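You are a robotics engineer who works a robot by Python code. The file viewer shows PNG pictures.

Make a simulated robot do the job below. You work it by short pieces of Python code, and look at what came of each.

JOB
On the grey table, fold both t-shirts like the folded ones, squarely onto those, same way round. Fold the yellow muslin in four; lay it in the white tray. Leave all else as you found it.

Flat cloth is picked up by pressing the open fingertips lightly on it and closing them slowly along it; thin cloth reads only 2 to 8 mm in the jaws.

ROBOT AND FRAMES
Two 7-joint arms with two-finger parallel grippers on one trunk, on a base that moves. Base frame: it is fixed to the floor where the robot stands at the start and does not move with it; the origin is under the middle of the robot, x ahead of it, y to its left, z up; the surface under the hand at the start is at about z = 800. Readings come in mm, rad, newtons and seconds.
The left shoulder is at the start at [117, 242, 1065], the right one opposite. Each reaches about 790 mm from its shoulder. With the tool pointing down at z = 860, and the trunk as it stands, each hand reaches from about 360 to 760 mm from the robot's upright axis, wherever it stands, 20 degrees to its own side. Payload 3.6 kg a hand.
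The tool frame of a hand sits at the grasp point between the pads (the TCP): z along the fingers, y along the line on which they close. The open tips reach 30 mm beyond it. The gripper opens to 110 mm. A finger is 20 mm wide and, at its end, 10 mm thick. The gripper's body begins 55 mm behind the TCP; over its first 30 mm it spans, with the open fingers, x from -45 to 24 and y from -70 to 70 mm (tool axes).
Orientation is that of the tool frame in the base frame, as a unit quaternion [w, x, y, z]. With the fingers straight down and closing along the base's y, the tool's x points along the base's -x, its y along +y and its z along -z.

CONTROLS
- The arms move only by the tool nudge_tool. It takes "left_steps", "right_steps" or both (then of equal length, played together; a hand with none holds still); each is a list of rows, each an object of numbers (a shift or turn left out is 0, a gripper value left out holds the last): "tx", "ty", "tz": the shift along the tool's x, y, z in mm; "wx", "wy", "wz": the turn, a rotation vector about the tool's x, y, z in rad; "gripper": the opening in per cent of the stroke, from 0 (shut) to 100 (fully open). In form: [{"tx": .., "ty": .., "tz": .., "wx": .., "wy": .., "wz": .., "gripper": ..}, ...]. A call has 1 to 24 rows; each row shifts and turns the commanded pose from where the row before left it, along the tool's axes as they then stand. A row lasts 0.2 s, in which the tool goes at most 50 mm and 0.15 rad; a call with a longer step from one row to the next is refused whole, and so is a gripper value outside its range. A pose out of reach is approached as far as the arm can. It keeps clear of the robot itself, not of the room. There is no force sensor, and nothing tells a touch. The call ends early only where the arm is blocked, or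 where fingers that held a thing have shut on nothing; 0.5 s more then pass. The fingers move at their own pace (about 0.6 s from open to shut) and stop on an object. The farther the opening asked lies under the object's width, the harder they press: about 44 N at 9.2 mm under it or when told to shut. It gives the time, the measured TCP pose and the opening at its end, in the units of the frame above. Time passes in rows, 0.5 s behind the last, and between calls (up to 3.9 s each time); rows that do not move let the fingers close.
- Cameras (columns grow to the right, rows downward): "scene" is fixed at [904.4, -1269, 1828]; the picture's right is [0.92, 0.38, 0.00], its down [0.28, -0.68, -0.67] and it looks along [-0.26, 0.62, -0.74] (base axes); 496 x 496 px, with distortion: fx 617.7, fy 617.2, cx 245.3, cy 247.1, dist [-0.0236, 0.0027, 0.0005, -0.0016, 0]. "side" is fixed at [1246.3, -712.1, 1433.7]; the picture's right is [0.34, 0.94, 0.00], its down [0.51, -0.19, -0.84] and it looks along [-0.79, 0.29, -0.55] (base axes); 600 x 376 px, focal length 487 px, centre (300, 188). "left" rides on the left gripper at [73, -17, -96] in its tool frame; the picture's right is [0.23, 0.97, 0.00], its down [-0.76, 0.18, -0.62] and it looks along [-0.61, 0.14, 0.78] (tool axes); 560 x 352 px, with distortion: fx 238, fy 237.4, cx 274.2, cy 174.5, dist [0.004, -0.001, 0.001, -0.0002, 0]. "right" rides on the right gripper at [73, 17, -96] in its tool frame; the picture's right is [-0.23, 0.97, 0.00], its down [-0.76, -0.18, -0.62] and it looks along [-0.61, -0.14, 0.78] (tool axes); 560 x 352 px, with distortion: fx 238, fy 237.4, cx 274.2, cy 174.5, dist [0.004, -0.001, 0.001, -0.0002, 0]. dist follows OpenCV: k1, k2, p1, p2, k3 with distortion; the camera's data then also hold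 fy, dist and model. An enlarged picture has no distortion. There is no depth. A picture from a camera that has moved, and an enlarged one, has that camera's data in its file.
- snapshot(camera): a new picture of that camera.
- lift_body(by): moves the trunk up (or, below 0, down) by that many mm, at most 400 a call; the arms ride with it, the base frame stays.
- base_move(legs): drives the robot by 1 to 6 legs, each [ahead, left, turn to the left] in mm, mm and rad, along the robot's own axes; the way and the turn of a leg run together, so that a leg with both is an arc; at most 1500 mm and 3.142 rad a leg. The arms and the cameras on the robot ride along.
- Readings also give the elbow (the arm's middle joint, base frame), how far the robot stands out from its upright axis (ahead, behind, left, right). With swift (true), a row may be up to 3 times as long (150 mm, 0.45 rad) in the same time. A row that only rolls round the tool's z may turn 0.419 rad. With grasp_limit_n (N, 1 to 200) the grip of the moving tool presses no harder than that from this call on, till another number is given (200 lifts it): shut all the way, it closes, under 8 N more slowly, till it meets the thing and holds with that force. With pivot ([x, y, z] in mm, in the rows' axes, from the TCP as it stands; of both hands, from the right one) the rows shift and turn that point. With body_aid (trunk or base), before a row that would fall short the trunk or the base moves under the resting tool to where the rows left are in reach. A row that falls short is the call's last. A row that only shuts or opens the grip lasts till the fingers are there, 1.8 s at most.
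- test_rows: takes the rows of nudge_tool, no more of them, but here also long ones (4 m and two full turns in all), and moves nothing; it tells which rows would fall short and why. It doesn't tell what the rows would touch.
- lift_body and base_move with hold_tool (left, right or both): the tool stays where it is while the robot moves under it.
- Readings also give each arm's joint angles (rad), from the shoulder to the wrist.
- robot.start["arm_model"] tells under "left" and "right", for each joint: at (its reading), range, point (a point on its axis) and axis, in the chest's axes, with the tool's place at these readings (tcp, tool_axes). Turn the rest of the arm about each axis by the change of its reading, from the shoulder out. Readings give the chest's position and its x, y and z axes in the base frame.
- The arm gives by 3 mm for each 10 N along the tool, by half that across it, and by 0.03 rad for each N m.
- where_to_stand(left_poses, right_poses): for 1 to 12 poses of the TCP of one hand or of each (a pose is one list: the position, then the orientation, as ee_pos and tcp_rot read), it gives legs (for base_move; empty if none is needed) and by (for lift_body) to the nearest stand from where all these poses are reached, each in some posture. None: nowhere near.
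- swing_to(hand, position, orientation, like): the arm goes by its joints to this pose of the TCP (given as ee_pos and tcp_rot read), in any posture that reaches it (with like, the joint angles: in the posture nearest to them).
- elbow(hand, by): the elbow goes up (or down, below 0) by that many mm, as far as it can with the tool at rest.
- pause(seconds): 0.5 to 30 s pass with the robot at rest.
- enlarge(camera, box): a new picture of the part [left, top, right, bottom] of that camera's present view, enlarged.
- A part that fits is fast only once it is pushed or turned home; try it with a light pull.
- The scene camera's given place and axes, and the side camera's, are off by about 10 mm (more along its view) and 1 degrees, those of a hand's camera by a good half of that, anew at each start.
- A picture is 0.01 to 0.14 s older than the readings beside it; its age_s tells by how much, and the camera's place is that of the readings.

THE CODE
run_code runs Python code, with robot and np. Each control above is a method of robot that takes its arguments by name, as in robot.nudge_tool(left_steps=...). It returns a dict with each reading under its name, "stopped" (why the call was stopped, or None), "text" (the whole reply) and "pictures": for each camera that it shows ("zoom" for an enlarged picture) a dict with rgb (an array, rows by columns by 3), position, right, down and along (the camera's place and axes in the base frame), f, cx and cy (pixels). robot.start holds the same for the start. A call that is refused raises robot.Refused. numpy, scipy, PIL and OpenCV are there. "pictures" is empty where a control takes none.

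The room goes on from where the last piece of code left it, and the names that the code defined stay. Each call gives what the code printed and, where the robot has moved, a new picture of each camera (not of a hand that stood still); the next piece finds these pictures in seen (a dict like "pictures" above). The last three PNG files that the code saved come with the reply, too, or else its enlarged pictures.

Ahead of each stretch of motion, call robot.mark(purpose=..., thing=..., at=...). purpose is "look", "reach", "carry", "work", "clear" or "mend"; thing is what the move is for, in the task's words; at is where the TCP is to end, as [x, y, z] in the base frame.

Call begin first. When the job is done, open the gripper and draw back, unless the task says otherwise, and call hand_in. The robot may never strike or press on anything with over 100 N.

Request:
begin()

```text
The code runs in /workdir/runs/start0.
clock: 0.0
left_ee_pos: [411.3, 17.3, 1000.5]
left_tcp_rot: [-0.003, -0.002, 1.0, 0.003]
left_gripper_width: 110.0
left_joint angles: [2.409, 0.284, -1.733, 1.922, 2.604, -1.693, 2.066]
left_elbow: [379.9, 301.8, 1224.9]
right_ee_pos: [414.8, -387.9, 1014.2]
right_tcp_rot: [0.001, -0.001, 1.0, -0.002]
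right_gripper_width: 110.0
right_joint angles: [2.773, 1.365, -2.112, 2.063, 2.728, -2.286, 1.518]
right_elbow: [182.1, -541.8, 1125.9]
trunk travel left (down, up): [-183.0, 580.0]
robot x, y, heading: [-3.9, 3.5, -0.001]
stands out: [470.0, 270.0, 360.0, 610.0]
chest position: [98.5, -0.2, 1069.6]
chest axes: [[0.9623, 0.0, -0.2722], [0.0, 1.0, 0.0002], [0.2722, -0.0002, 0.9623]]
at 0 s; pictures: scene, right, left, side
```

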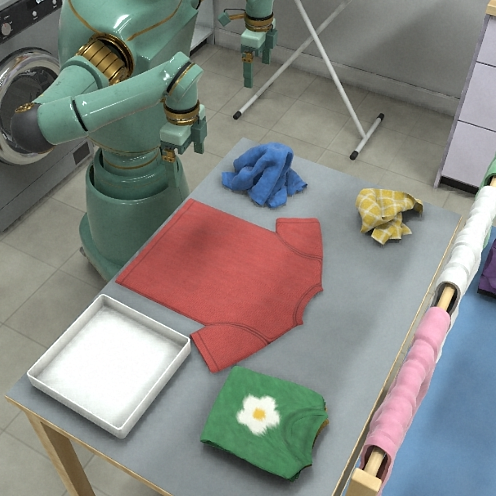

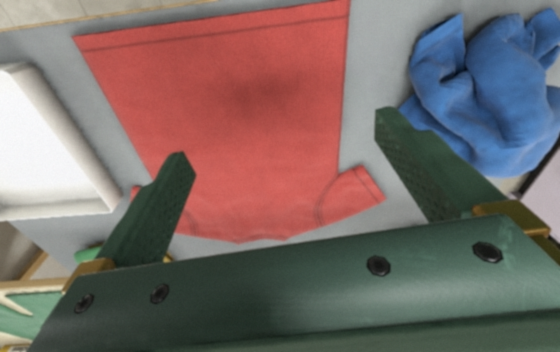

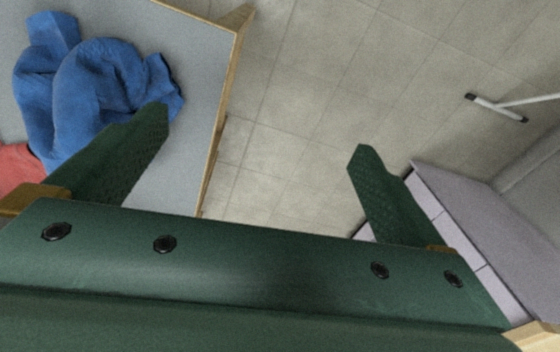

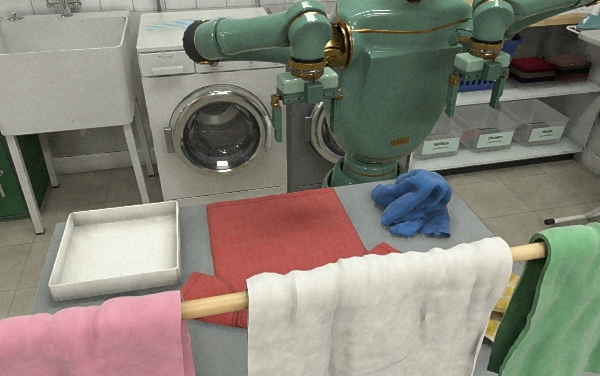

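```python
from PIL import Image
import cv2
print(robot.start.keys())
print(robot.start['text'])
for k,v in robot.start['pictures'].items():
    print(k,{a:b for a,b in v.items() if a!='rgb'})
def zoom(cam,box,name):
    r=robot.enlarge(camera=cam,box=box)
    p=r['pictures']['zoom']
    Image.fromarray(p['rgb']).save(name+'.png')
    print(name,p['rgb'].shape,{a:b for a,b in p.items() if a!='rgb'})
    return p
z1=zoom('scene',[185,350,345,496],'z1')
z2=zoom('scene',[205,120,325,230],'z2')
z3=zoom('scene',[335,165,445,265],'z3')
```

```text
dict_keys(['stopped', 'text', 'clock', 'left_ee_pos', 'left_tcp_rot', 'left_gripper_width', 'left_joint angles', 'left_elbow', 'right_ee_pos', 'right_tcp_rot', 'right_gripper_width', 'right_joint angles', 'right_elbow', 'trunk travel left (down, up)', 'robot x, y, heading', 'stands out', 'chest position', 'chest axes', 'pictures', 'arm_model'])
clock: 0.0
left_ee_pos: [411.3, 17.3, 1000.5]
left_tcp_rot: [-0.003, -0.002, 1.0, 0.003]
left_gripper_width: 110.0
left_joint angles: [2.409, 0.284, -1.733, 1.922, 2.604, -1.693, 2.066]
left_elbow: [379.9, 301.8, 1224.9]
right_ee_pos: [414.8, -387.9, 1014.2]
right_tcp_rot: [0.001, -0.001, 1.0, -0.002]
right_gripper_width: 110.0
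right_joint angles: [2.773, 1.365, -2.112, 2.063, 2.728, -2.286, 1.518]
right_elbow: [182.1, -541.8, 1125.9]
trunk travel left (down, up): [-183.0, 580.0]
robot x, y, heading: [-3.9, 3.5, -0.001]
stands out: [470.0, 270.0, 360.0, 610.0]
chest position: [98.5, -0.2, 1069.6]
chest axes: [[0.9623, 0.0, -0.2722], [0.0, 1.0, 0.0002], [0.2722, -0.0002, 0.9623]]
scene {'position': array([  904.4, -1269. ,  1828. ]), 'right': array([0.9237, 0.383 , 0.    ]), 'down': array([ 0.2833, -0.6833, -0.673 ]), 'along': array([-0.2578,  0.6216, -0.7397]), 'f': 617.7, 'cx': 245.3, 'cy': 247.1, 'fy': 617.2, 'dist': array([-0.0236,  0.0027,  0.0005, -0.0016,  0.    ]), 'model': 'radial', 'age_s': 0.07}
right {'position': array([ 342.3, -369.9, 1109.6]), 'right': array([ 0.2246,  0.9744, -0.0023]), 'down': array([ 0.7611, -0.1739,  0.6249]), 'along': array([ 0.6086, -0.1421, -0.7807]), 'f': 238.0, 'cx': 274.2, 'cy': 174.5, 'fy': 237.4, 'dist': array([ 0.004 , -0.001 ,  0.001 , -0.0002,  0.    ]), 'model': 'radial', 'age_s': 0.028}
left {'position': array([ 339.5,   -1.3, 1096.4]), 'right': array([-0.2318,  0.9728,  0.0093]), 'down': array([0.7646, 0.1763, 0.6199]), 'along': array([ 0.6014,  0.1508, -0.7846]), 'f': 238.0, 'cx': 274.2, 'cy': 174.5, 'fy': 237.4, 'dist': array([ 0.004 , -0.001 ,  0.001 , -0.0002,  0.    ]), 'model': 'radial', 'age_s': 0.02}
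side {'position': array([1246.3, -712.1, 1433.7]), 'right': array([0.3428, 0.9394, 0.    ]), 'down': array([ 0.5147, -0.1878, -0.8365]), 'along': array([-0.7859,  0.2868, -0.5479]), 'f': 486.7, 'cx': 300.0, 'cy': 188.0, 'age_s': 0.079}
z1 (496, 496, 3) {'position': array([  904.4, -1269. ,  1828. ]), 'right': array([0.9237, 0.383 , 0.    ]), 'down': array([ 0.2833, -0.6833, -0.673 ]), 'along': array([-0.2578,  0.6216, -0.7397]), 'f': 1906.8, 'cx': 186.2, 'cy': -294.0, 'age_s': 0.07}
z2 (496, 496, 3) {'position': array([  904.4, -1269. ,  1828. ]), 'right': array([0.9237, 0.383 , 0.    ]), 'down': array([ 0.2833, -0.6833, -0.673 ]), 'along': array([-0.2578,  0.6216, -0.7397]), 'f': 2549.9, 'cx': 166.1, 'cy': 546.4, 'age_s': 0.07}
z3 (496, 496, 3) {'position': array([  904.4, -1269. ,  1828. ]), 'right': array([0.9237, 0.383 , 0.    ]), 'down': array([ 0.2833, -0.6833, -0.673 ]), 'along': array([-0.2578,  0.6216, -0.7397]), 'f': 2765.0, 'cx': -402.1, 'cy': 392.3, 'age_s': 0.07}
at 0 s; pictures: z1.png, z2.png, z3.png
```

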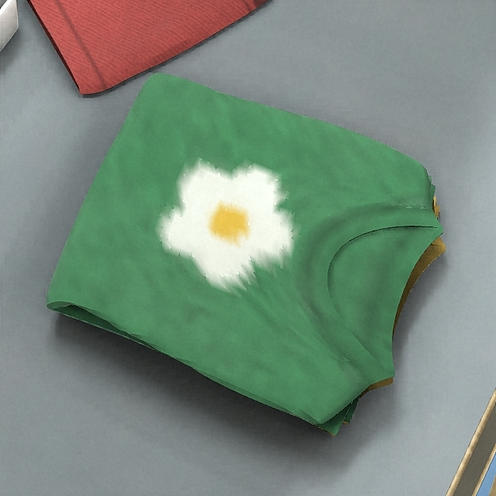

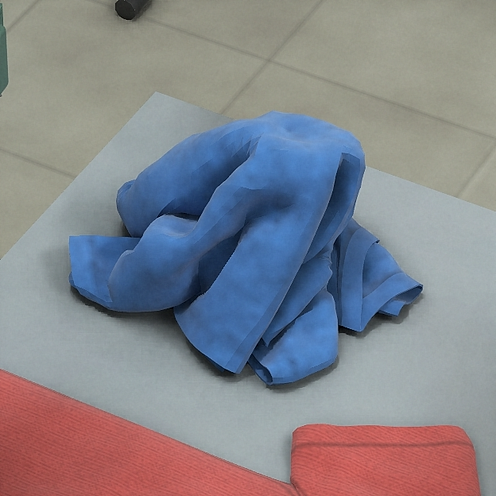

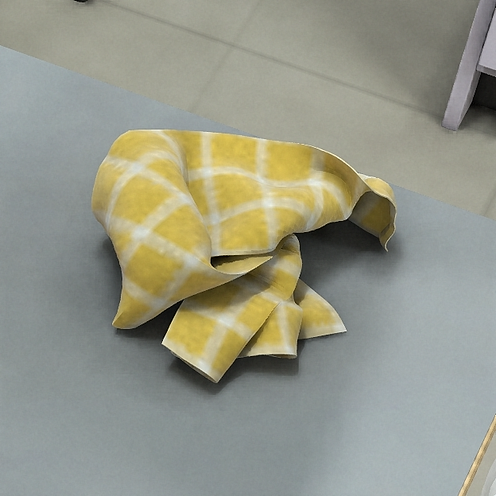

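```python
def ray(p,u,v):
    fy=p.get('fy',p['f'])
    if 'dist' in p:
        K=np.array([[p['f'],0,p['cx']],[0,fy,p['cy']],[0,0,1.]])
        x,y=cv2.undistortPoints(np.array([[[u,v]]],float),K,np.array(p['dist']))[0,0]
    else:
        x=(u-p['cx'])/p['f']; y=(v-p['cy'])/fy
    return np.array(p['right'])*x+np.array(p['down'])*y+np.array(p['along'])
def bp(p,u,v,z=800):
    d=ray(p,u,v); o=np.array(p['position']); return o+d*(z-o[2])/d[2]
def proj(p,P):
    P=np.atleast_2d(np.array(P,float))-p['position']
    Z=P@p['along']; x=P@p['right']/Z; y=P@p['down']/Z
    if 'dist' in p:
        k1,k2,p1,p2,k3=p['dist']; r2=x*x+y*y; s=1+k1*r2+k2*r2*r2
        x,y=x*s+2*p1*x*y+p2*(r2+2*x*x), y*s+p1*(r2+2*y*y)+2*p2*x*y
    u=x*p['f']+p['cx']; v=y*p.get('fy',p['f'])+p['cy']
    u[Z<=0]=-1e4
    return np.c_[u,v]
def tri(obs):
    A=np.zeros((3,3)); b=np.zeros(3)
    for p,u,v in obs:
        d=ray(p,u,v); d/=np.linalg.norm(d); M=np.eye(3)-np.outer(d,d); A+=M; b+=M@p['position']
    X=np.linalg.solve(A,b)
    return X,[np.round(proj(p,X)[0]-[u,v],1) for p,u,v in obs]
def top(p,name,xr=(250,1000),yr=(-1000,200),z=800,s=0.8,grid=50):
    # picture: up = +x, left = +y (as the robot sees it)
    xs=np.arange(xr[1],xr[0],-1/s); ys=np.arange(yr[1],yr[0],-1/s)
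    X,Y=np.meshgrid(xs,ys,indexing='ij')
    uv=proj(p,np.c_[X.ravel(),Y.ravel(),np.full(X.size,z)])
    im=cv2.remap(p['rgb'],uv[:,0].reshape(X.shape).astype('f'),uv[:,1].reshape(X.shape).astype('f'),cv2.INTER_CUBIC)
    im=im.copy()
    if grid:
        ov=im.copy()
        for x in np.arange(np.ceil(xr[0]/grid)*grid,xr[1],grid):
            r=int((xr[1]-x)*s); cv2.line(ov,(0,r),(im.shape[1],r),(255,255,255),1)
        for y in np.arange(np.ceil(yr[0]/grid)*grid,yr[1],grid):
            c=int((yr[1]-y)*s); cv2.line(ov,(c,0),(c,im.shape[0]),(255,255,255),1)
        im=cv2.addWeighted(im,.75,ov,.25,0)
        for x in np.arange(np.ceil(xr[0]/grid)*grid,xr[1],grid):
            cv2.putText(im,str(int(x)),(0,int((xr[1]-x)*s)+4),0,.38,(255,255,0),1,cv2.LINE_AA)
        st=grid if grid*s>=40 else grid*2
        for y in np.arange(np.ceil(yr[0]/st)*st,yr[1],st):
            cv2.putText(im,str(int(y)),(int((yr[1]-y)*s)-16,10),0,.38,(255,255,0),1,cv2.LINE_AA)
    if name: Image.fromarray(im).save(name+'.png')
    return im
P0=robot.start['pictures']
top(P0['scene'],'t1');top(P0['side'],'t2');top(P0['right'],'t3')
```

```text
at 0 s; pictures: t1.png, t2.png, t3.png
```

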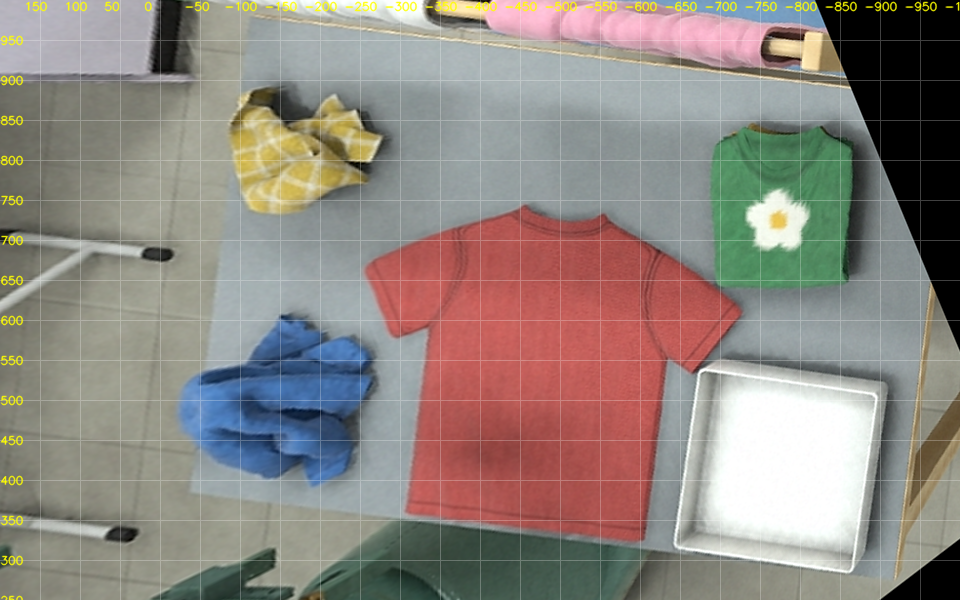

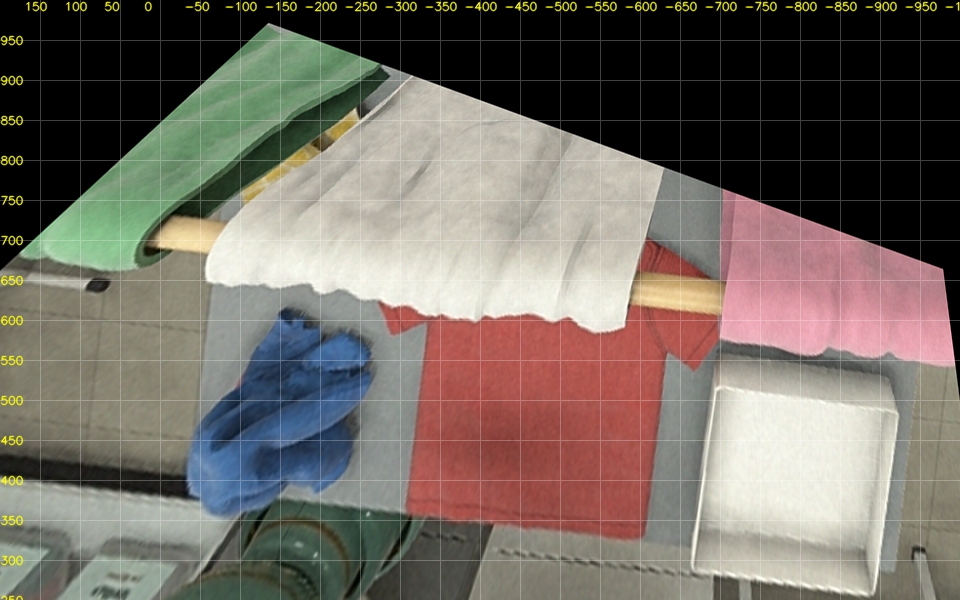

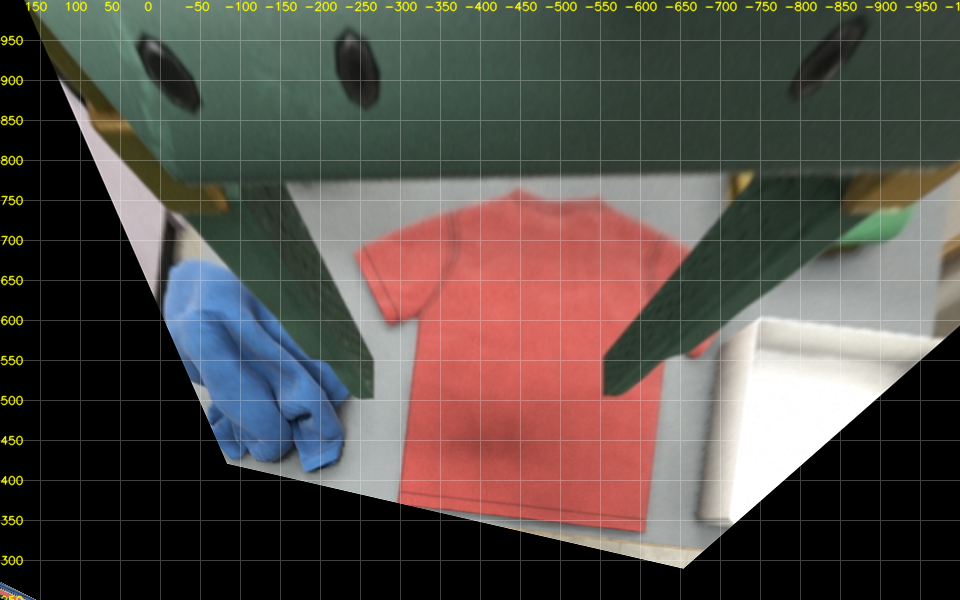

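```python
z4=zoom('scene',[265,265,345,345],'z1')
z5=zoom('scene',[260,405,345,490],'z2')
z6=zoom('scene',[192,405,277,490],'z3')
```

```text
z1 (496, 496, 3) {'position': array([  904.4, -1269. ,  1828. ]), 'right': array([0.9237, 0.383 , 0.    ]), 'down': array([ 0.2833, -0.6833, -0.673 ]), 'along': array([-0.2578,  0.6216, -0.7397]), 'f': 3819.6, 'cx': -121.8, 'cy': -110.7, 'age_s': 0.07}
z2 (496, 496, 3) {'position': array([  904.4, -1269. ,  1828. ]), 'right': array([0.9237, 0.383 , 0.    ]), 'down': array([ 0.2833, -0.6833, -0.673 ]), 'along': array([-0.2578,  0.6216, -0.7397]), 'f': 3567.9, 'cx': -84.4, 'cy': -914.0, 'age_s': 0.07}
z3 (496, 496, 3) {'position': array([  904.4, -1269. ,  1828. ]), 'right': array([0.9237, 0.383 , 0.    ]), 'down': array([ 0.2833, -0.6833, -0.673 ]), 'along': array([-0.2578,  0.6216, -0.7397]), 'f': 3578.1, 'cx': 309.7, 'cy': -916.6, 'age_s': 0.07}
at 0 s; pictures: z1.png, z2.png, z3.png
```

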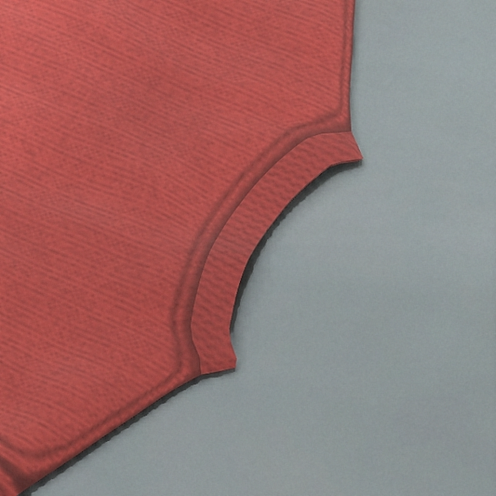

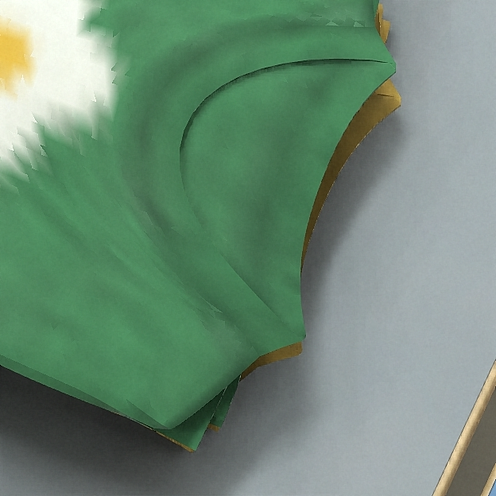

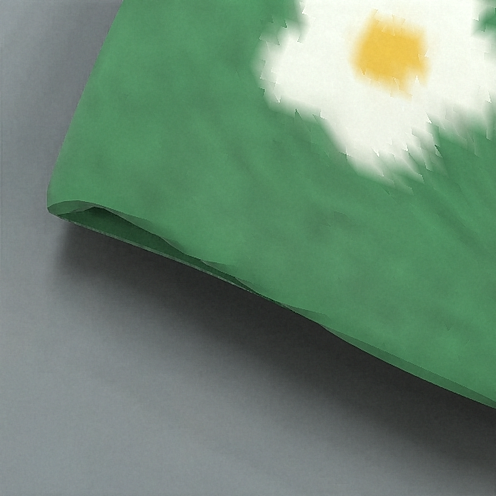

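```python
import pprint
pprint.pprint(robot.start['arm_model'],width=160)
z7=zoom('side',[250,0,550,260],'z1')
z8=zoom('scene',[0,0,300,300],'z2')
z9=zoom('scene',[0,270,226,496],'z3')
print([m for m in dir(robot) if not m.startswith('_')])
```

```text
{'left': {'at': [2.40838, 0.28466, -1.73329, 1.92126, 2.60368, -1.69384, 2.06647],
          'axis': [[0.0, -1.0, 0.0002],
                   [-0.7434, 0.0001, 0.6688],
                   [-0.6419, -0.2809, -0.7135],
                   [0.7032, 0.1552, -0.6938],
                   [-0.0666, 0.986, 0.153],
                   [-0.8703, 0.405, 0.2803],
                   [-0.2677, -0.0072, 0.9635]],
          'point': [[19.3, 173.9, 0.1],
                    [19.3, 241.9, 0.1],
                    [79.4, 268.2, 66.9],
                    [228.5, 301.9, 225.5],
                    [255.3, 209.3, 232.0],
                    [268.3, 16.2, 202.0],
                    [283.1, 16.6, 149.0]],
          'range': [[-1.15192, 2.96706],
                    [-0.40143, 2.56563],
                    [-2.56563, 2.56563],
                    [0.03491, 2.51327],
                    [-2.86234, 2.86234],
                    [-2.86234, 2.86234],
                    [-3.00197, 3.00197]],
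          'slides': [False, False, False, False, False, False, False],
          'tcp': [319.2, 17.5, 18.9],
          'tool_axes': [[-0.9635, -0.0043, -0.2677], [-0.006, 1.0, 0.0058], [0.2677, 0.0072, -0.9635]]},
 'right': {'at': [2.77246, 1.36572, -2.11132, 2.06333, 2.72847, -2.28656, 1.51774],
           'axis': [[0.0, -1.0, 0.0002],
                    [0.9329, -0.0001, -0.3602],
                    [0.0733, -0.979, 0.1902],
                    [-0.6184, 0.105, 0.7788],
                    [0.6548, 0.6168, 0.4368],
                    [0.969, -0.0459, -0.2427],
                    [0.2752, -0.0035, -0.9614]],
           'point': [[19.3, -173.5, 0.2],
                     [19.3, -241.5, 0.2],
                     [26.2, -333.2, 18.0],
                     [65.0, -541.9, 76.9],
                     [138.0, -507.8, 130.3],
                     [266.2, -387.0, 215.9],
                     [281.4, -387.2, 163.0]],
           'range': [[-1.15192, 2.96706],
                     [-0.40143, 2.56563],
                     [-2.56563, 2.56563],
                     [0.03491, 2.51327],
                     [-2.86234, 2.86234],
                     [-2.86234, 2.86234],
                     [-3.00197, 3.00197]],
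           'slides': [False, False, False, False, False, False, False],
           'tcp': [318.5, -387.6, 33.2],
           'tool_axes': [[-0.9614, -0.0021, -0.2752], [-0.0011, 1.0, -0.004], [0.2752, -0.0035, -0.9614]]}}
z1 (376, 600, 3) {'position': array([1246.3, -712.1, 1433.7]), 'right': array([0.3428, 0.9394, 0.    ]), 'down': array([ 0.5147, -0.1878, -0.8365]), 'along': array([-0.7859,  0.2868, -0.5479]), 'f': 703.9, 'cx': 166.2, 'cy': 271.9, 'age_s': 0.079}
z2 (496, 496, 3) {'position': array([  904.4, -1269. ,  1828. ]), 'right': array([0.9237, 0.383 , 0.    ]), 'down': array([ 0.2833, -0.6833, -0.673 ]), 'along': array([-0.2578,  0.6216, -0.7397]), 'f': 1014.6, 'cx': 405.1, 'cy': 408.9, 'age_s': 0.07}
z3 (496, 496, 3) {'position': array([  904.4, -1269. ,  1828. ]), 'right': array([0.9237, 0.383 , 0.    ]), 'down': array([ 0.2833, -0.6833, -0.673 ]), 'along': array([-0.2578,  0.6216, -0.7397]), 'f': 1346.6, 'cx': 537.4, 'cy': -50.0, 'age_s': 0.07}
['Refused', 'start']
at 0 s; pictures: z1.png, z2.png, z3.png
```

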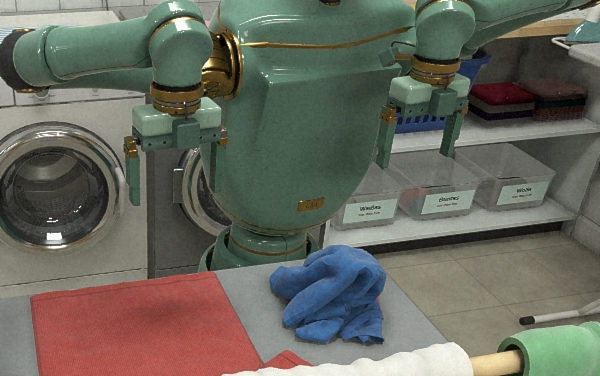

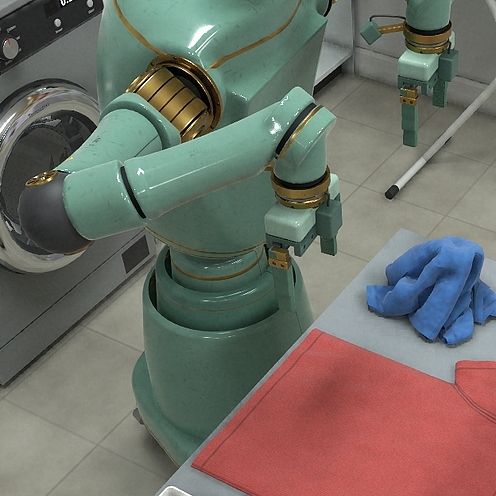

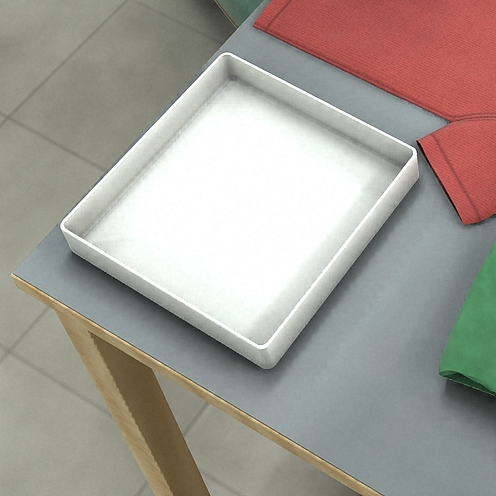

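```python
from scipy.spatial.transform import Rotation as Rot
from scipy.optimize import least_squares
AM=robot.start['arm_model']
def q2R(q): return Rot.from_quat([q[1],q[2],q[3],q[0]]).as_matrix()
def R2q(R):
    x,y,z,w=Rot.from_matrix(R).as_quat(); return [float(w),float(x),float(y),float(z)]
def rod(a,t):
    K=np.array([[0,-a[2],a[1]],[a[2],0,-a[0]],[-a[1],a[0],0]]); return np.eye(3)+np.sin(t)*K+(1-np.cos(t))*K@K
MD={}
for h in AM:
    m=AM[h]; ax=np.array(m['axis']); ax/=np.linalg.norm(ax,axis=1)[:,None]
    MD[h]=dict(ax=ax,pt=np.array(m['point']),at=np.array(m['at']),rg=np.array(m['range']),tcp=np.array(m['tcp']),R=Rot.from_matrix(np.array(m['tool_axes']).T).as_matrix())
def fk(h,q,chest):
    m=MD[h]; R=chest[1].copy(); t=chest[0].copy(); pts=[];axs=[]
    for i in range(7):
        pts.append(R@m['pt'][i]+t); axs.append(R@m['ax'][i])
        Ri=rod(m['ax'][i],q[i]-m['at'][i]); t=t+R@(m['pt'][i]-Ri@m['pt'][i]); R=R@Ri
    return R@m['tcp']+t,R@m['R'],np.array(pts),np.array(axs)
def chest_of(r): return (np.array(r['chest position'],float),np.array(r['chest axes'],float).T)
S=robot.start
for h in ('left','right'):
    p,R,pts,axs=fk(h,S[h+'_joint angles'],chest_of(S)); print(p.round(1),np.round(R2q(R),3)); print(pts.round(0)); print([round(np.degrees(np.arccos(axs[i]@axs[i+1]))) for i in range(6)])
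sc,sd,rc,lc=P0['scene'],P0['side'],P0['right'],P0['left']
for n,o in dict(hemL=[(sc,190,198),(sd,332.5,187.5),(rc,350,-1)],hemR=[(sc,116,281),(sd,206.5,204.5),(rc,73,37)],slL=[(sc,277.5,218),(sd,384,242),(rc,362,165)],
   trayNL=[(sc,103,294.5),(sd,178,200.5)],trayFL=[(sc,190.5,338),(sd,180,268)],trayNR=[(sc,27.5,374),(sd,69,213)],trayFR=[(sc,121,428),(sd,49,285)],
   corner=[(sc,243,137.5),(lc,237,32)],rail=[(sc,443,308),(sd,182,308)],rail2=[(sc,449,288),(sd,247,300)]).items():
    X,e=tri(o); print(n,X.round(0),e)
z7=zoom('side',[140,170,420,340],'z1')
z8=zoom('scene',[336,130,496,330],'z2')
```

```text
[ 410.4   17.  1001. ] [-0.002 -0.001  1.     0.004]
[[ 117.  174. 1064.]
 [ 117.  242. 1064.]
 [ 193.  268. 1112.]
 [ 380.  301. 1225.]
 [ 407.  209. 1224.]
 [ 411.   16. 1191.]
 [ 411.   16. 1136.]]
[90, 90, 90, 90, 60, 60]
[ 414.2 -387.8 1014.9] [ 0.002 -0.001  1.    -0.002]
[[ 117. -174. 1065.]
 [ 117. -242. 1064.]
 [ 129. -333. 1080.]
 [ 182. -542. 1126.]
 [ 267. -508. 1157.]
 [ 414. -387. 1205.]
 [ 414. -387. 1150.]]
[90, 90, 90, 90, 60, 60]
hemL [ 366. -305.  803.] [array([ 2.3, -1. ]), array([ 1.5, -0.4]), array([-8.2, -4.4])]
hemR [ 333. -603.  803.] [array([1.7, 0.2]), array([-0.2, -0. ]), array([-3.3, -2.8])]
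slL [ 586. -290.  805.] [array([ 2.2, -1. ]), array([ 0. , -1.2]), array([-3.3, -2.4])]
trayNL [ 339. -663.  832.] [array([-0. , -0.2]), array([-0.1,  0.1])]
trayFL [ 550. -690.  828.] [array([0.1, 0.7]), array([ 0.4, -0.7])]
trayNR [ 313. -881.  838.] [array([0.1, 1.1]), array([ 0.6, -0.9])]
trayFR [ 525. -907.  836.] [array([0.3, 1.5]), array([ 0.9, -1.3])]
corner [385. -30. 793.] [array([ 0.4, -0. ]), array([-0.4, -1.3])]
rail [ 963. -704. 1150.] [array([0.8, 3.1]), array([ 2.9, -5. ])]
rail2 [ 964. -654. 1139.] [array([0.2, 1.5]), array([ 1.3, -2.3])]
z1 (376, 600, 3) {'position': array([1246.3, -712.1, 1433.7]), 'right': array([0.3428, 0.9394, 0.    ]), 'down': array([ 0.5147, -0.1878, -0.8365]), 'along': array([-0.7859,  0.2868, -0.5479]), 'f': 1043.0, 'cx': 342.9, 'cy': 44.4, 'age_s': 0.079}
z2 (496, 496, 3) {'position': array([  904.4, -1269. ,  1828. ]), 'right': array([0.9237, 0.383 , 0.    ]), 'down': array([ 0.2833, -0.6833, -0.673 ]), 'along': array([-0.2578,  0.6216, -0.7397]), 'f': 1521.6, 'cx': -134.4, 'cy': 290.7, 'age_s': 0.07}
at 0 s; pictures: z1.png, z2.png
```

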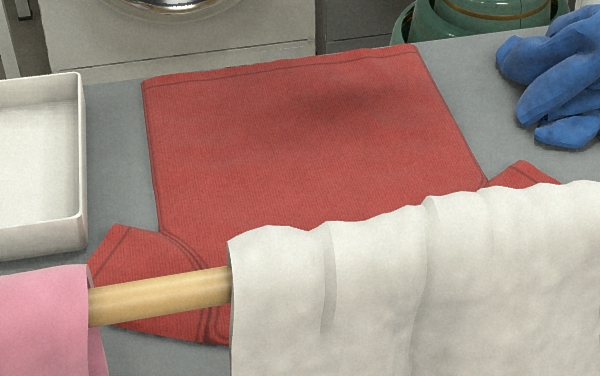

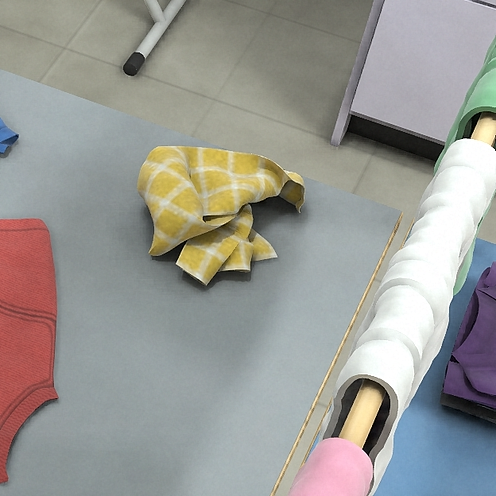

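```python
def tipcorners(pos,R,w):
    out=[]
    for s in (-1,1):
        out.append([pos+R@np.array([x,s*y,30.]) for x,y in [(-10,w/2),(10,w/2),(10,w/2+10),(-10,w/2+10)]])
    return np.array(out)
def drawtips(p,r,im=None):
    im=p['rgb'].copy() if im is None else im
    for h in ('left','right'):
        for quad in tipcorners(np.array(r[h+'_ee_pos']),q2R(r[h+'_tcp_rot']),r[h+'_gripper_width']):
            uv=proj(p,quad)
            if np.abs(uv).max()<3000: cv2.polylines(im,[np.int32(uv*16)],True,(255,0,0),1,cv2.LINE_AA,4)
    return im
def Z(cam,box): return robot.enlarge(camera=cam,box=box)['pictures']['zoom']
a=Z('scene',[140,100,230,190]); b=Z('scene',[210,10,300,100])
Image.fromarray(np.hstack([drawtips(a,S),drawtips(b,S)])).save('z1.png')
c=Z('side',[240,70,384,160]); d=Z('side',[400,50,544,140])
Image.fromarray(np.hstack([drawtips(c,S),drawtips(d,S)])).save('z2.png')
Image.fromarray(np.hstack([drawtips(rc,S),drawtips(lc,S)])).save('z3.png')
CAL0=dict(a=a,b=b,c=c,d=d)
print(bp(sd,400,142,850),bp(sd,400,142,820),bp(sd,400,142,880))
```

```text
[294.98686326 -92.63772265 850.        ] [246.092921   -60.79967516 820.        ] [ 343.88080553 -124.47577014  880.        ]
at 0 s; pictures: z1.png, z2.png, z3.png
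```

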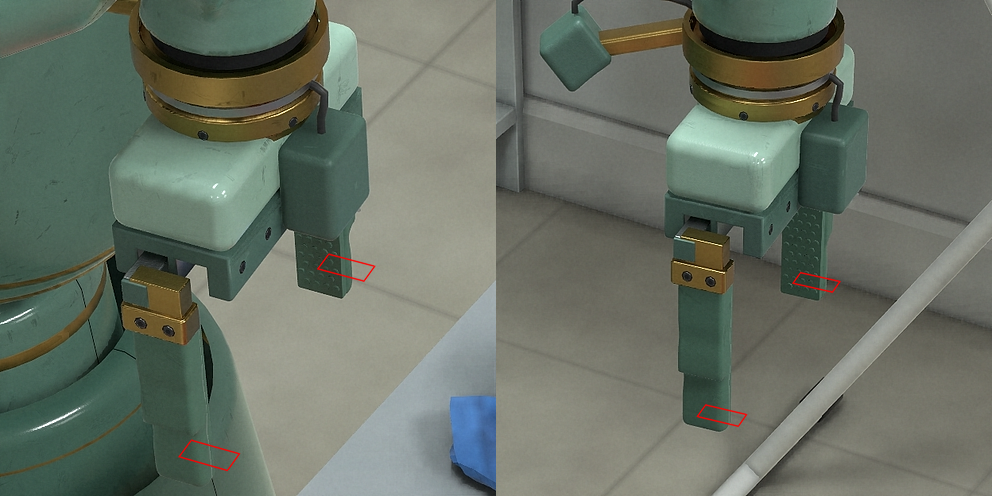

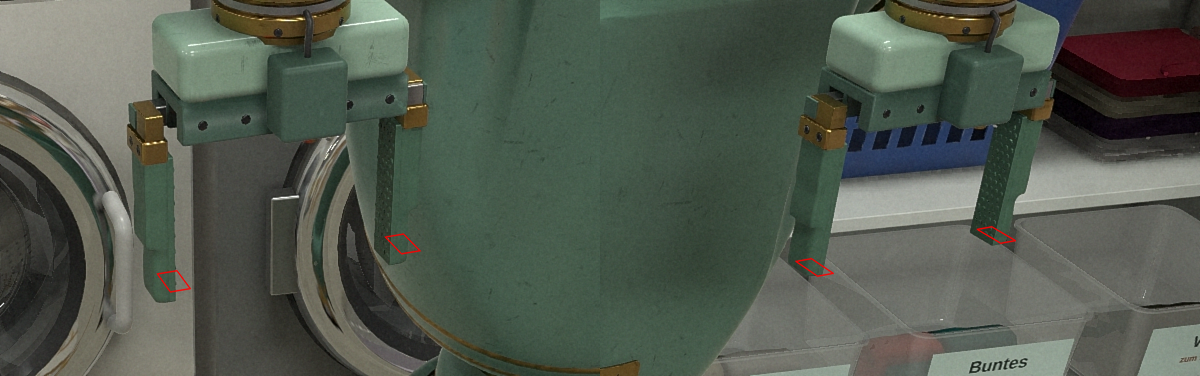

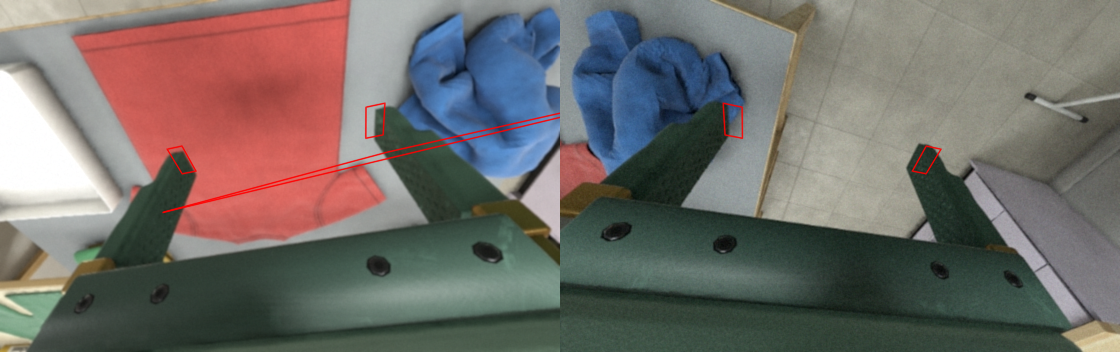

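```python
E={}
E['sc1']=Z('scene',[105,170,335,400]); E['sd1']=Z('side',[160,170,420,333]); E['r1']=Z('right',[60,0,400,213]); E['l1']=Z('left',[0,0,280,176])
def up(im,k): return cv2.resize(im,None,fx=k,fy=k,interpolation=cv2.INTER_CUBIC)
Image.fromarray(up(E['sc1']['rgb'],2)).save('z1.png')
Image.fromarray(up(E['sd1']['rgb'],2)).save('z2.png')
Image.fromarray(up(E['r1']['rgb'],2)).save('z3.png')
```

```text
at 0 s; pictures: z1.png, z2.png, z3.png
```

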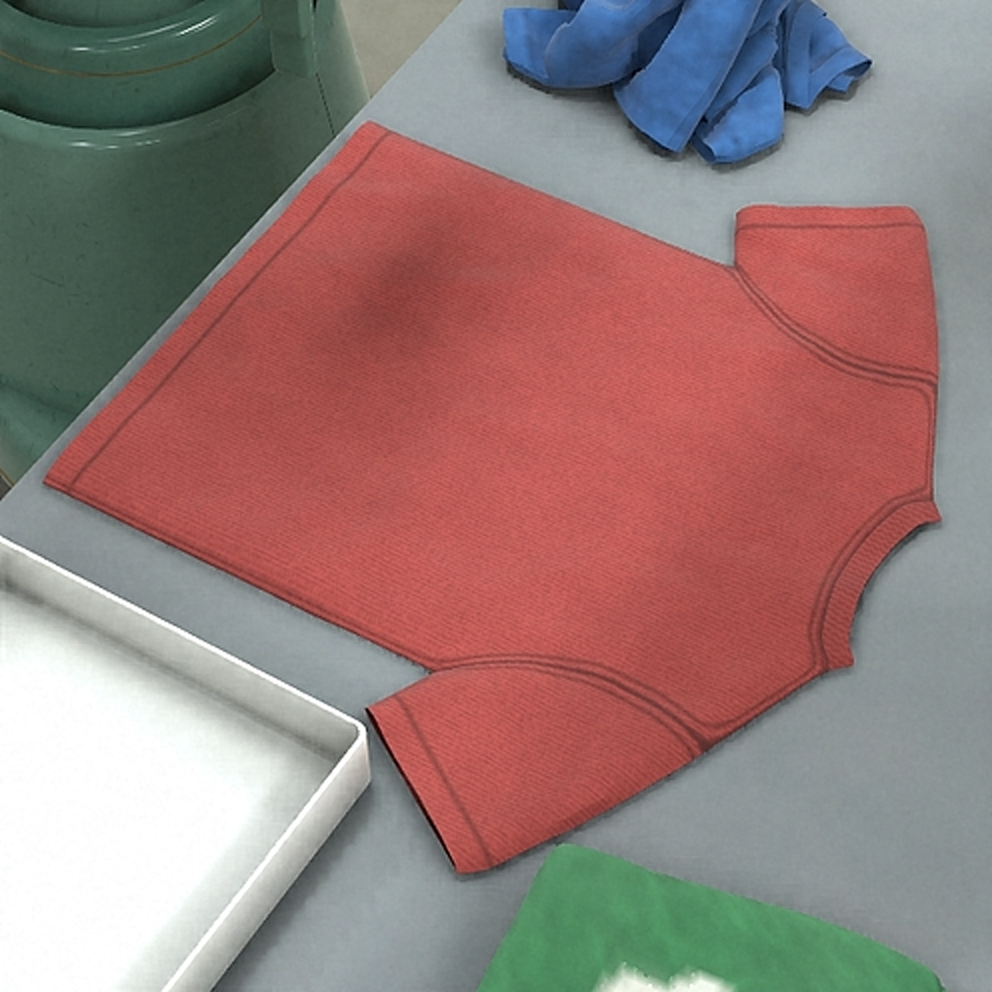

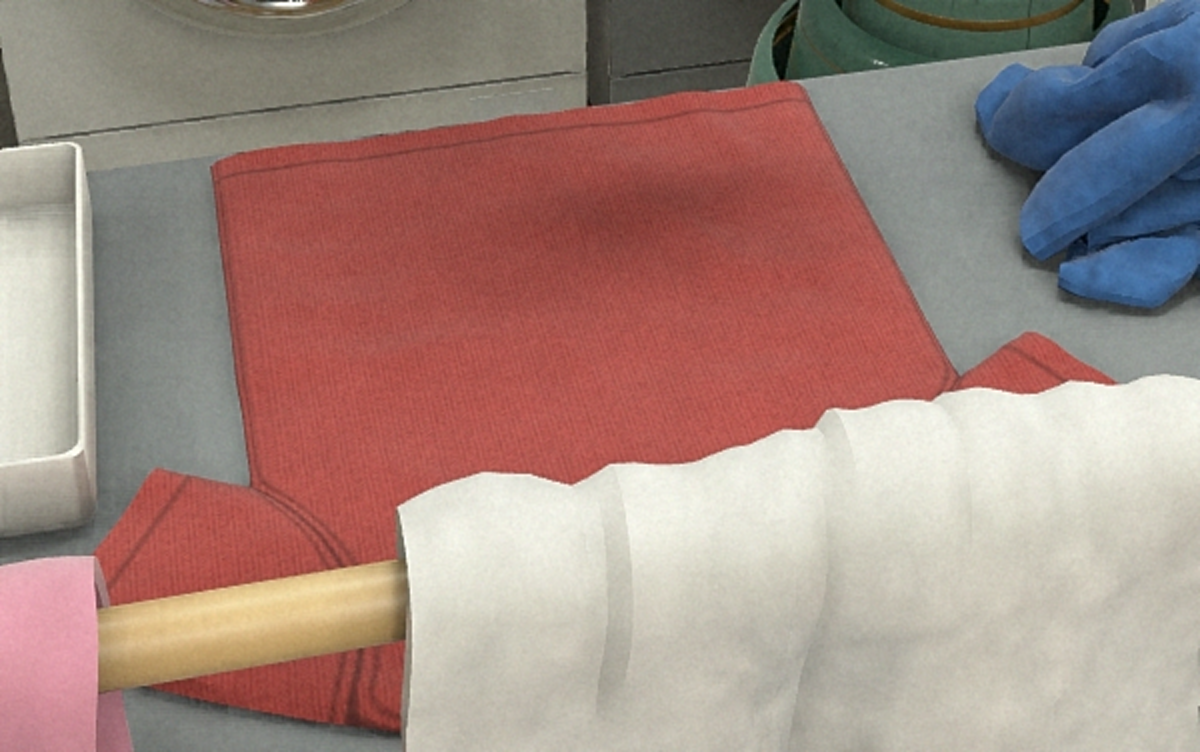

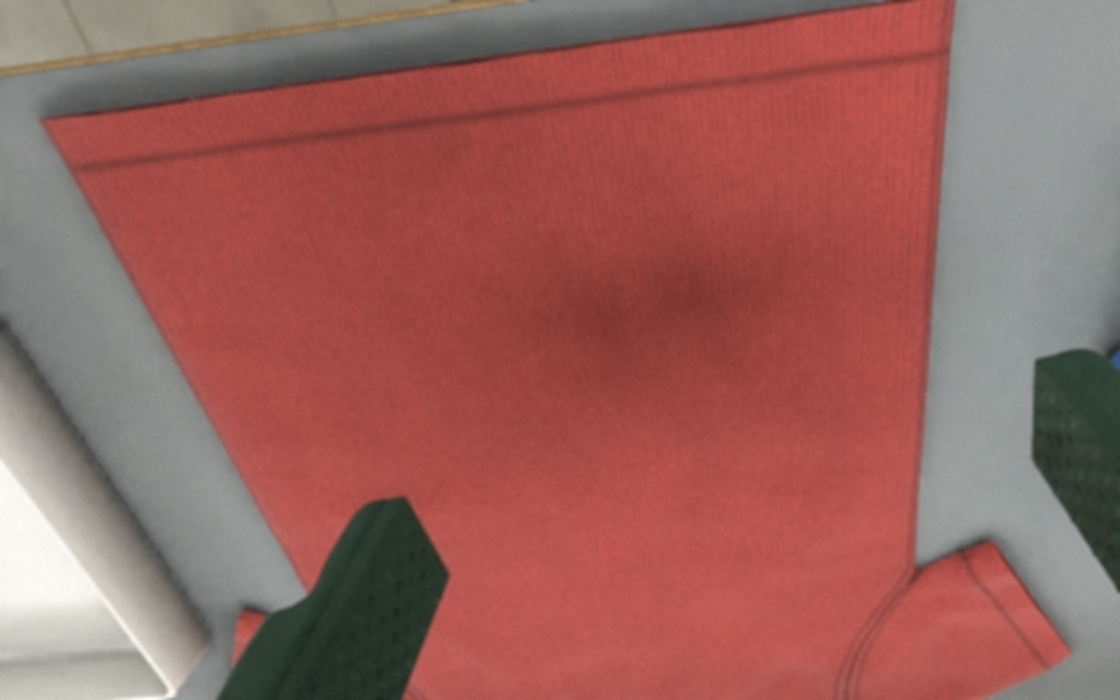

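```python
CAL={k:np.zeros(6) for k in ('scene','side','left','right')}
def corr(p,cam,c=None):
    c=CAL[cam] if c is None else c
    B=np.array([p['right'],p['down'],p['along']]).T
    B=Rot.from_matrix(B).as_matrix()
    B2=B@Rot.from_rotvec(c[3:]).as_matrix()
    o=dict(p); o['position']=np.array(p['position'])+B@c[:3]; o['right'],o['down'],o['along']=B2.T; return o
OBS=[]  # (cam,pic,u,v,point name or callable,sigma px)
PTS={}
def addo(name,z,*obs,sz=3):
    for cam,p,u,v,s in obs: OBS.append((cam,p,u,v,name,s))
    cam,p,u,v,s=obs[0]
    if name not in PTS: PTS[name]=dict(x=bp(p,u,v,800+(z or 0)),dz=z,sz=sz)
h=lambda cam,k,u,v,s=1.2:(cam,E[k],u/2-.25,v/2-.25,s)
addo('hsR',5,h('scene','sc1',72,487),h('side','sd1',218,179),h('right','r1',72,168),sz=1.5)
addo('hsL',5,h('scene','sc1',390,131),h('side','sd1',808,98),h('right','r1',948,51),sz=1.5)
addo('apL',5,h('scene','sc1',735,268),h('side','sd1',959,376),h('right','r1',915,568),sz=1.5)
addo('apR',5,h('scene','sc1',432,668),h('side','sd1',252,484),sz=1.5)
addo('slL1',5,h('scene','sc1',736,228),h('side','sd1',1003,347),h('right','r1',963,550),sz=1.5)
addo('slL2',5,h('scene','sc1',924,226),h('right','r1',1049,667),sz=1.5)
addo('slR1',5,h('scene','sc1',367,709),h('side','sd1',156,468),h('right','r1',241,610),sz=1.5)
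addo('shR',5,h('scene','sc1',705,750),h('side','sd1',350,724),sz=1.5)
addo('tcNL',0,('scene',z2,156,91.5,2),('left',lc,236,32,1.),sz=.5)
FT=[]  # fingertip observations: cam,pic,u,v,hand,reading,tool point,key
def addt(cam,p,u,v,hand,r,pt,key,s=1.5): FT.append((cam,p,u,v,hand,np.array(r[hand+'_ee_pos']),q2R(r[hand+'_tcp_rot']),np.array(pt,float),key,s))
addt('scene',a,182.5,480,'right',S,[0,-65,30],'r0',3); addt('scene',a,320,292.5,'right',S,[0,55,30],'r0',2)
addt('scene',b,703.5-496,427,'left',S,[0,-65,30],'l0',3); addt('scene',b,800.5-496,296,'left',S,[0,55,30],'l0',2)
addt('side',c,165,300,'right',S,[-10,-60,30],'r0',2); addt('side',c,396,262.5,'right',S,[-10,60,30],'r0',2)
addt('side',d,815.5-600,276,'left',S,[-10,-60,30],'l0',2); addt('side',d,1000-600,243.5,'left',S,[-10,60,30],'l0',2)
addt('right',E['r1'],(1037+1032)/4,(360+457)/4,'right',S,[0,55,30],None); addt('right',E['r1'],(405+449)/4,(497+575)/4,'right',S,[0,-55,30],None)
addt('left',lc,167.5,117,'left',S,[0,-55,30],None,1); addt('left',lc,353,156,'left',S,[0,55,30],None,1)
ZT=800.; ZPR=[(800,10)]
def ba():
    global ZT
    names=list(PTS); keys=sorted({f[8] for f in FT if f[8]}); cams=list(CAL)
    x0=np.r_[np.concatenate([CAL[k] for k in cams]),ZT,np.concatenate([PTS[n]['x'] for n in names]),np.zeros(3*len(keys))]
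    def un(x):
        return {k:x[6*i:6*i+6] for i,k in enumerate(cams)},x[24],{n:x[25+3*i:28+3*i] for i,n in enumerate(names)},{k:x[25+3*len(names)+3*i:28+3*len(names)+3*i] for i,k in enumerate(keys)}
    def res(x):
        C,z0,Pn,K=un(x); r=[]
        for cam,p,u,v,n,s in OBS: r+=list((proj(corr(p,cam,C[cam]),Pn[n])[0]-[u,v])/s)
        for cam,p,u,v,hand,pos,R,pt,key,s in FT: r+=list((proj(corr(p,cam,C[cam]),pos+R@pt+(K[key] if key else 0))[0]-[u,v])/s)
        for k in cams:
            f=1 if k in('scene','side') else .45
            r+=list(C[k][:3]/(np.array([7,7,12])*f))+list(C[k][3:]/(0.011*max(f,.6)))
        for n in names:
            if PTS[n]['dz'] is not None: r.append((Pn[n][2]-z0-PTS[n]['dz'])/PTS[n]['sz'])
        for k in keys: r+=list(K[k]/2.)
        for z,s in ZPR: r.append((z0-z)/s)
        return np.array(r)
    so=least_squares(res,x0,x_scale='jac',loss='soft_l1',f_scale=2); C,z0,Pn,K=un(so.x)
    CAL.update({k:v.copy() for k,v in C.items()}); ZT=z0
    for n in names: PTS[n]['x']=Pn[n].copy()
    cov=np.linalg.inv(so.jac.T@so.jac)
    print('table z',round(z0,1),'+-',np.sqrt(cov[24,24]).round(1),'rms',np.sqrt(np.mean(so.fun**2)).round(2),'max',np.abs(so.fun).max().round(1))
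    for k in cams: print(k,C[k][:3].round(1),np.degrees(C[k][3:]).round(2))
    print({k:v.round(1) for k,v in K.items()})
ba()
for n in PTS: print(n,PTS[n]['x'].round(1))
scc=corr(sc,'scene')
print('NL',bp(corr(z2,'scene'),156,91.5,ZT),'NR',bp(corr(z9,'scene'),12,276,ZT),'FL',bp(corr(z8,'scene'),401,211,ZT))
```

```text
table z 799.1 +- 1.7 rms 0.52 max 1.6
scene [ 4.7 -0.4  2.2] [ 0.2   0.2  -0.38]
side [ 1.6 -4.3  2.7] [-0.1   0.27 -0.08]
left [5.1 1.2 6.1] [-0.13  0.13 -0.22]
right [-3.5 -2.5  6.1] [0.08 0.21 0.31]
{'l0': array([0.7, 0.9, 2. ]), 'r0': array([ 0.7, -1.2, -2.3])}
hsR [ 351.2 -597.6  805. ]
hsL [ 385.  -303.1  805.1]
apL [ 598.5 -325.9  802.3]
apR [ 561.3 -625.3  803.3]
slL1 [ 590.2 -301.6  804.6]
slL2 [ 682.5 -258.7  804.1]
slR1 [ 543.5 -659.7  805.7]
shR [ 695.3 -618.   803.5]
tcNL [389.5 -23.4 799. ]
NL [390.34674064 -24.55407138 799.08763204] NR [ 287.40273907 -912.19242188  799.08763204] FL [987.32112505 -95.29677185 799.08763204]
at 0 s; pictures: none, as the robot has not moved
```

```python
TH=np.radians(-6.7); TO=np.array([338.9,-468.4,799.5]); RT=Rot.from_euler('z',TH).as_matrix()
def T2B(a,b=None,h=0):
    v=np.array(a,float) if b is None else np.array([a,b,h],float)
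    return v@RT.T+TO
def B2T(P): return (np.array(P,float)-TO)@RT
def tp(p,u,v,h=3): return B2T(bp(p,u,v,TO[2]+h)).round(1)
def ttop(p,name,ar=(-50,650),br=(-480,480),h=3,s=1.,grid=50):
    As=np.arange(ar[1],ar[0],-1/s); Bs=np.arange(br[1],br[0],-1/s)
    A,B=np.meshgrid(As,Bs,indexing='ij')
    uv=proj(p,T2B(np.c_[A.ravel(),B.ravel(),np.full(A.size,h)]))
    im=cv2.remap(p['rgb'],uv[:,0].reshape(A.shape).astype('f'),uv[:,1].reshape(A.shape).astype('f'),cv2.INTER_CUBIC).copy()
    if grid:
        ov=im.copy()
        xs=np.arange(np.ceil(ar[0]/grid)*grid,ar[1],grid); ys=np.arange(np.ceil(br[0]/grid)*grid,br[1],grid)
        for x in xs: r=int(round((ar[1]-x)*s)); cv2.line(ov,(0,r),(im.shape[1],r),(255,255,255),1)
        for y in ys: c=int(round((br[1]-y)*s)); cv2.line(ov,(c,0),(c,im.shape[0]),(255,255,255),1)
        im=cv2.addWeighted(im,.75,ov,.25,0)
        for x in xs: cv2.putText(im,str(int(x)),(0,int((ar[1]-x)*s)+4),0,.4,(255,255,0),1,cv2.LINE_AA)
        for y in ys: cv2.putText(im,str(int(y)),(int((br[1]-y)*s)-14,11),0,.4,(255,255,0),1,cv2.LINE_AA)
    if name: Image.fromarray(im).save(name+'.png')
    return im
ttop(scc,'t1',s=1.1)
e=corr(E['sc1'],'scene')
for n,(u,v) in dict(hemL=(368,121),hemR=(44,483),apL=(735,268),apR=(432,668),slL1=(738,209),slL2=(918,210),slR1=(367,709),slR2=(460,874),shL=(937,382),shR=(705,750),nkL=(941,520),nkR=(853,666)).items(): print(n,tp(e,u/2,v/2,4))
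e=corr(z1,'scene')
for hh in (25,45):
  print(hh,[tp(e,u,v,hh)[:2].tolist() for u,v in [(148,73),(48,303),(320,424),(425,168),(443,230),(394,375)]])
# orientation: yaw (deg, about z, 0 = camera toward robot), then lean of the finger direction (deg) toward +a and +b
R0=np.diag([-1.,1,-1])
def ori(yaw=0,la=0,lb=0):
    l=np.radians([lb,-la,0.])
    return RT@Rot.from_rotvec(l).as_matrix()@Rot.from_euler('z',yaw,degrees=True).as_matrix()@R0
print(ori(0,30,0)[:,2],ori(0,0,30)[:,2])
def pose(a,b,h,yaw=0,la=0,lb=0):
    R=ori(yaw,la,lb); return list(T2B(a,b,h)-R[:,2]*30)+R2q(R)
r=robot.where_to_stand(left_poses=[pose(300,225,0),pose(300,-50,20,0,0,25),pose(35,-20,20,0,0,-25),pose(35,-140,0)],right_poses=[pose(35,140,0),pose(35,20,20,0,0,25),pose(300,-225,0),pose(300,50,20,0,0,-25)])
print(r['text'])
```

```text
hemL [ 10.2 169.7   4. ]
hemR [  13.4 -130.8    4. ]
apL [242.5 170.4   4. ]
apR [ 239.2 -130.4    4. ]
slL1 [223.3 210.9   4. ]
slL2 [309. 259.   4.]
slR1 [ 225.3 -164.8    4. ]
slR2 [ 308.1 -217.9    4. ]
shL [370.2 149.8   4. ]
shR [ 371.5 -107.4    4. ]
nkL [409.6  68.2   4. ]
nkR [410.  -31.9   4. ]
25 [[341.9, -195.9], [367.5, -350.2], [528.9, -336.4], [514.6, -171.3], [539.9, -202.0], [551.7, -292.8]]
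45 [[348.2, -206.5], [373.3, -357.7], [531.5, -344.2], [517.4, -182.3], [542.2, -212.5], [553.8, -301.5]]
[ 0.49658532 -0.05833537 -0.8660254 ] [ 0.05833537  0.49658532 -0.8660254 ]
legs: None
by: None
at 0 s; pictures: scene, side, t1.png
```

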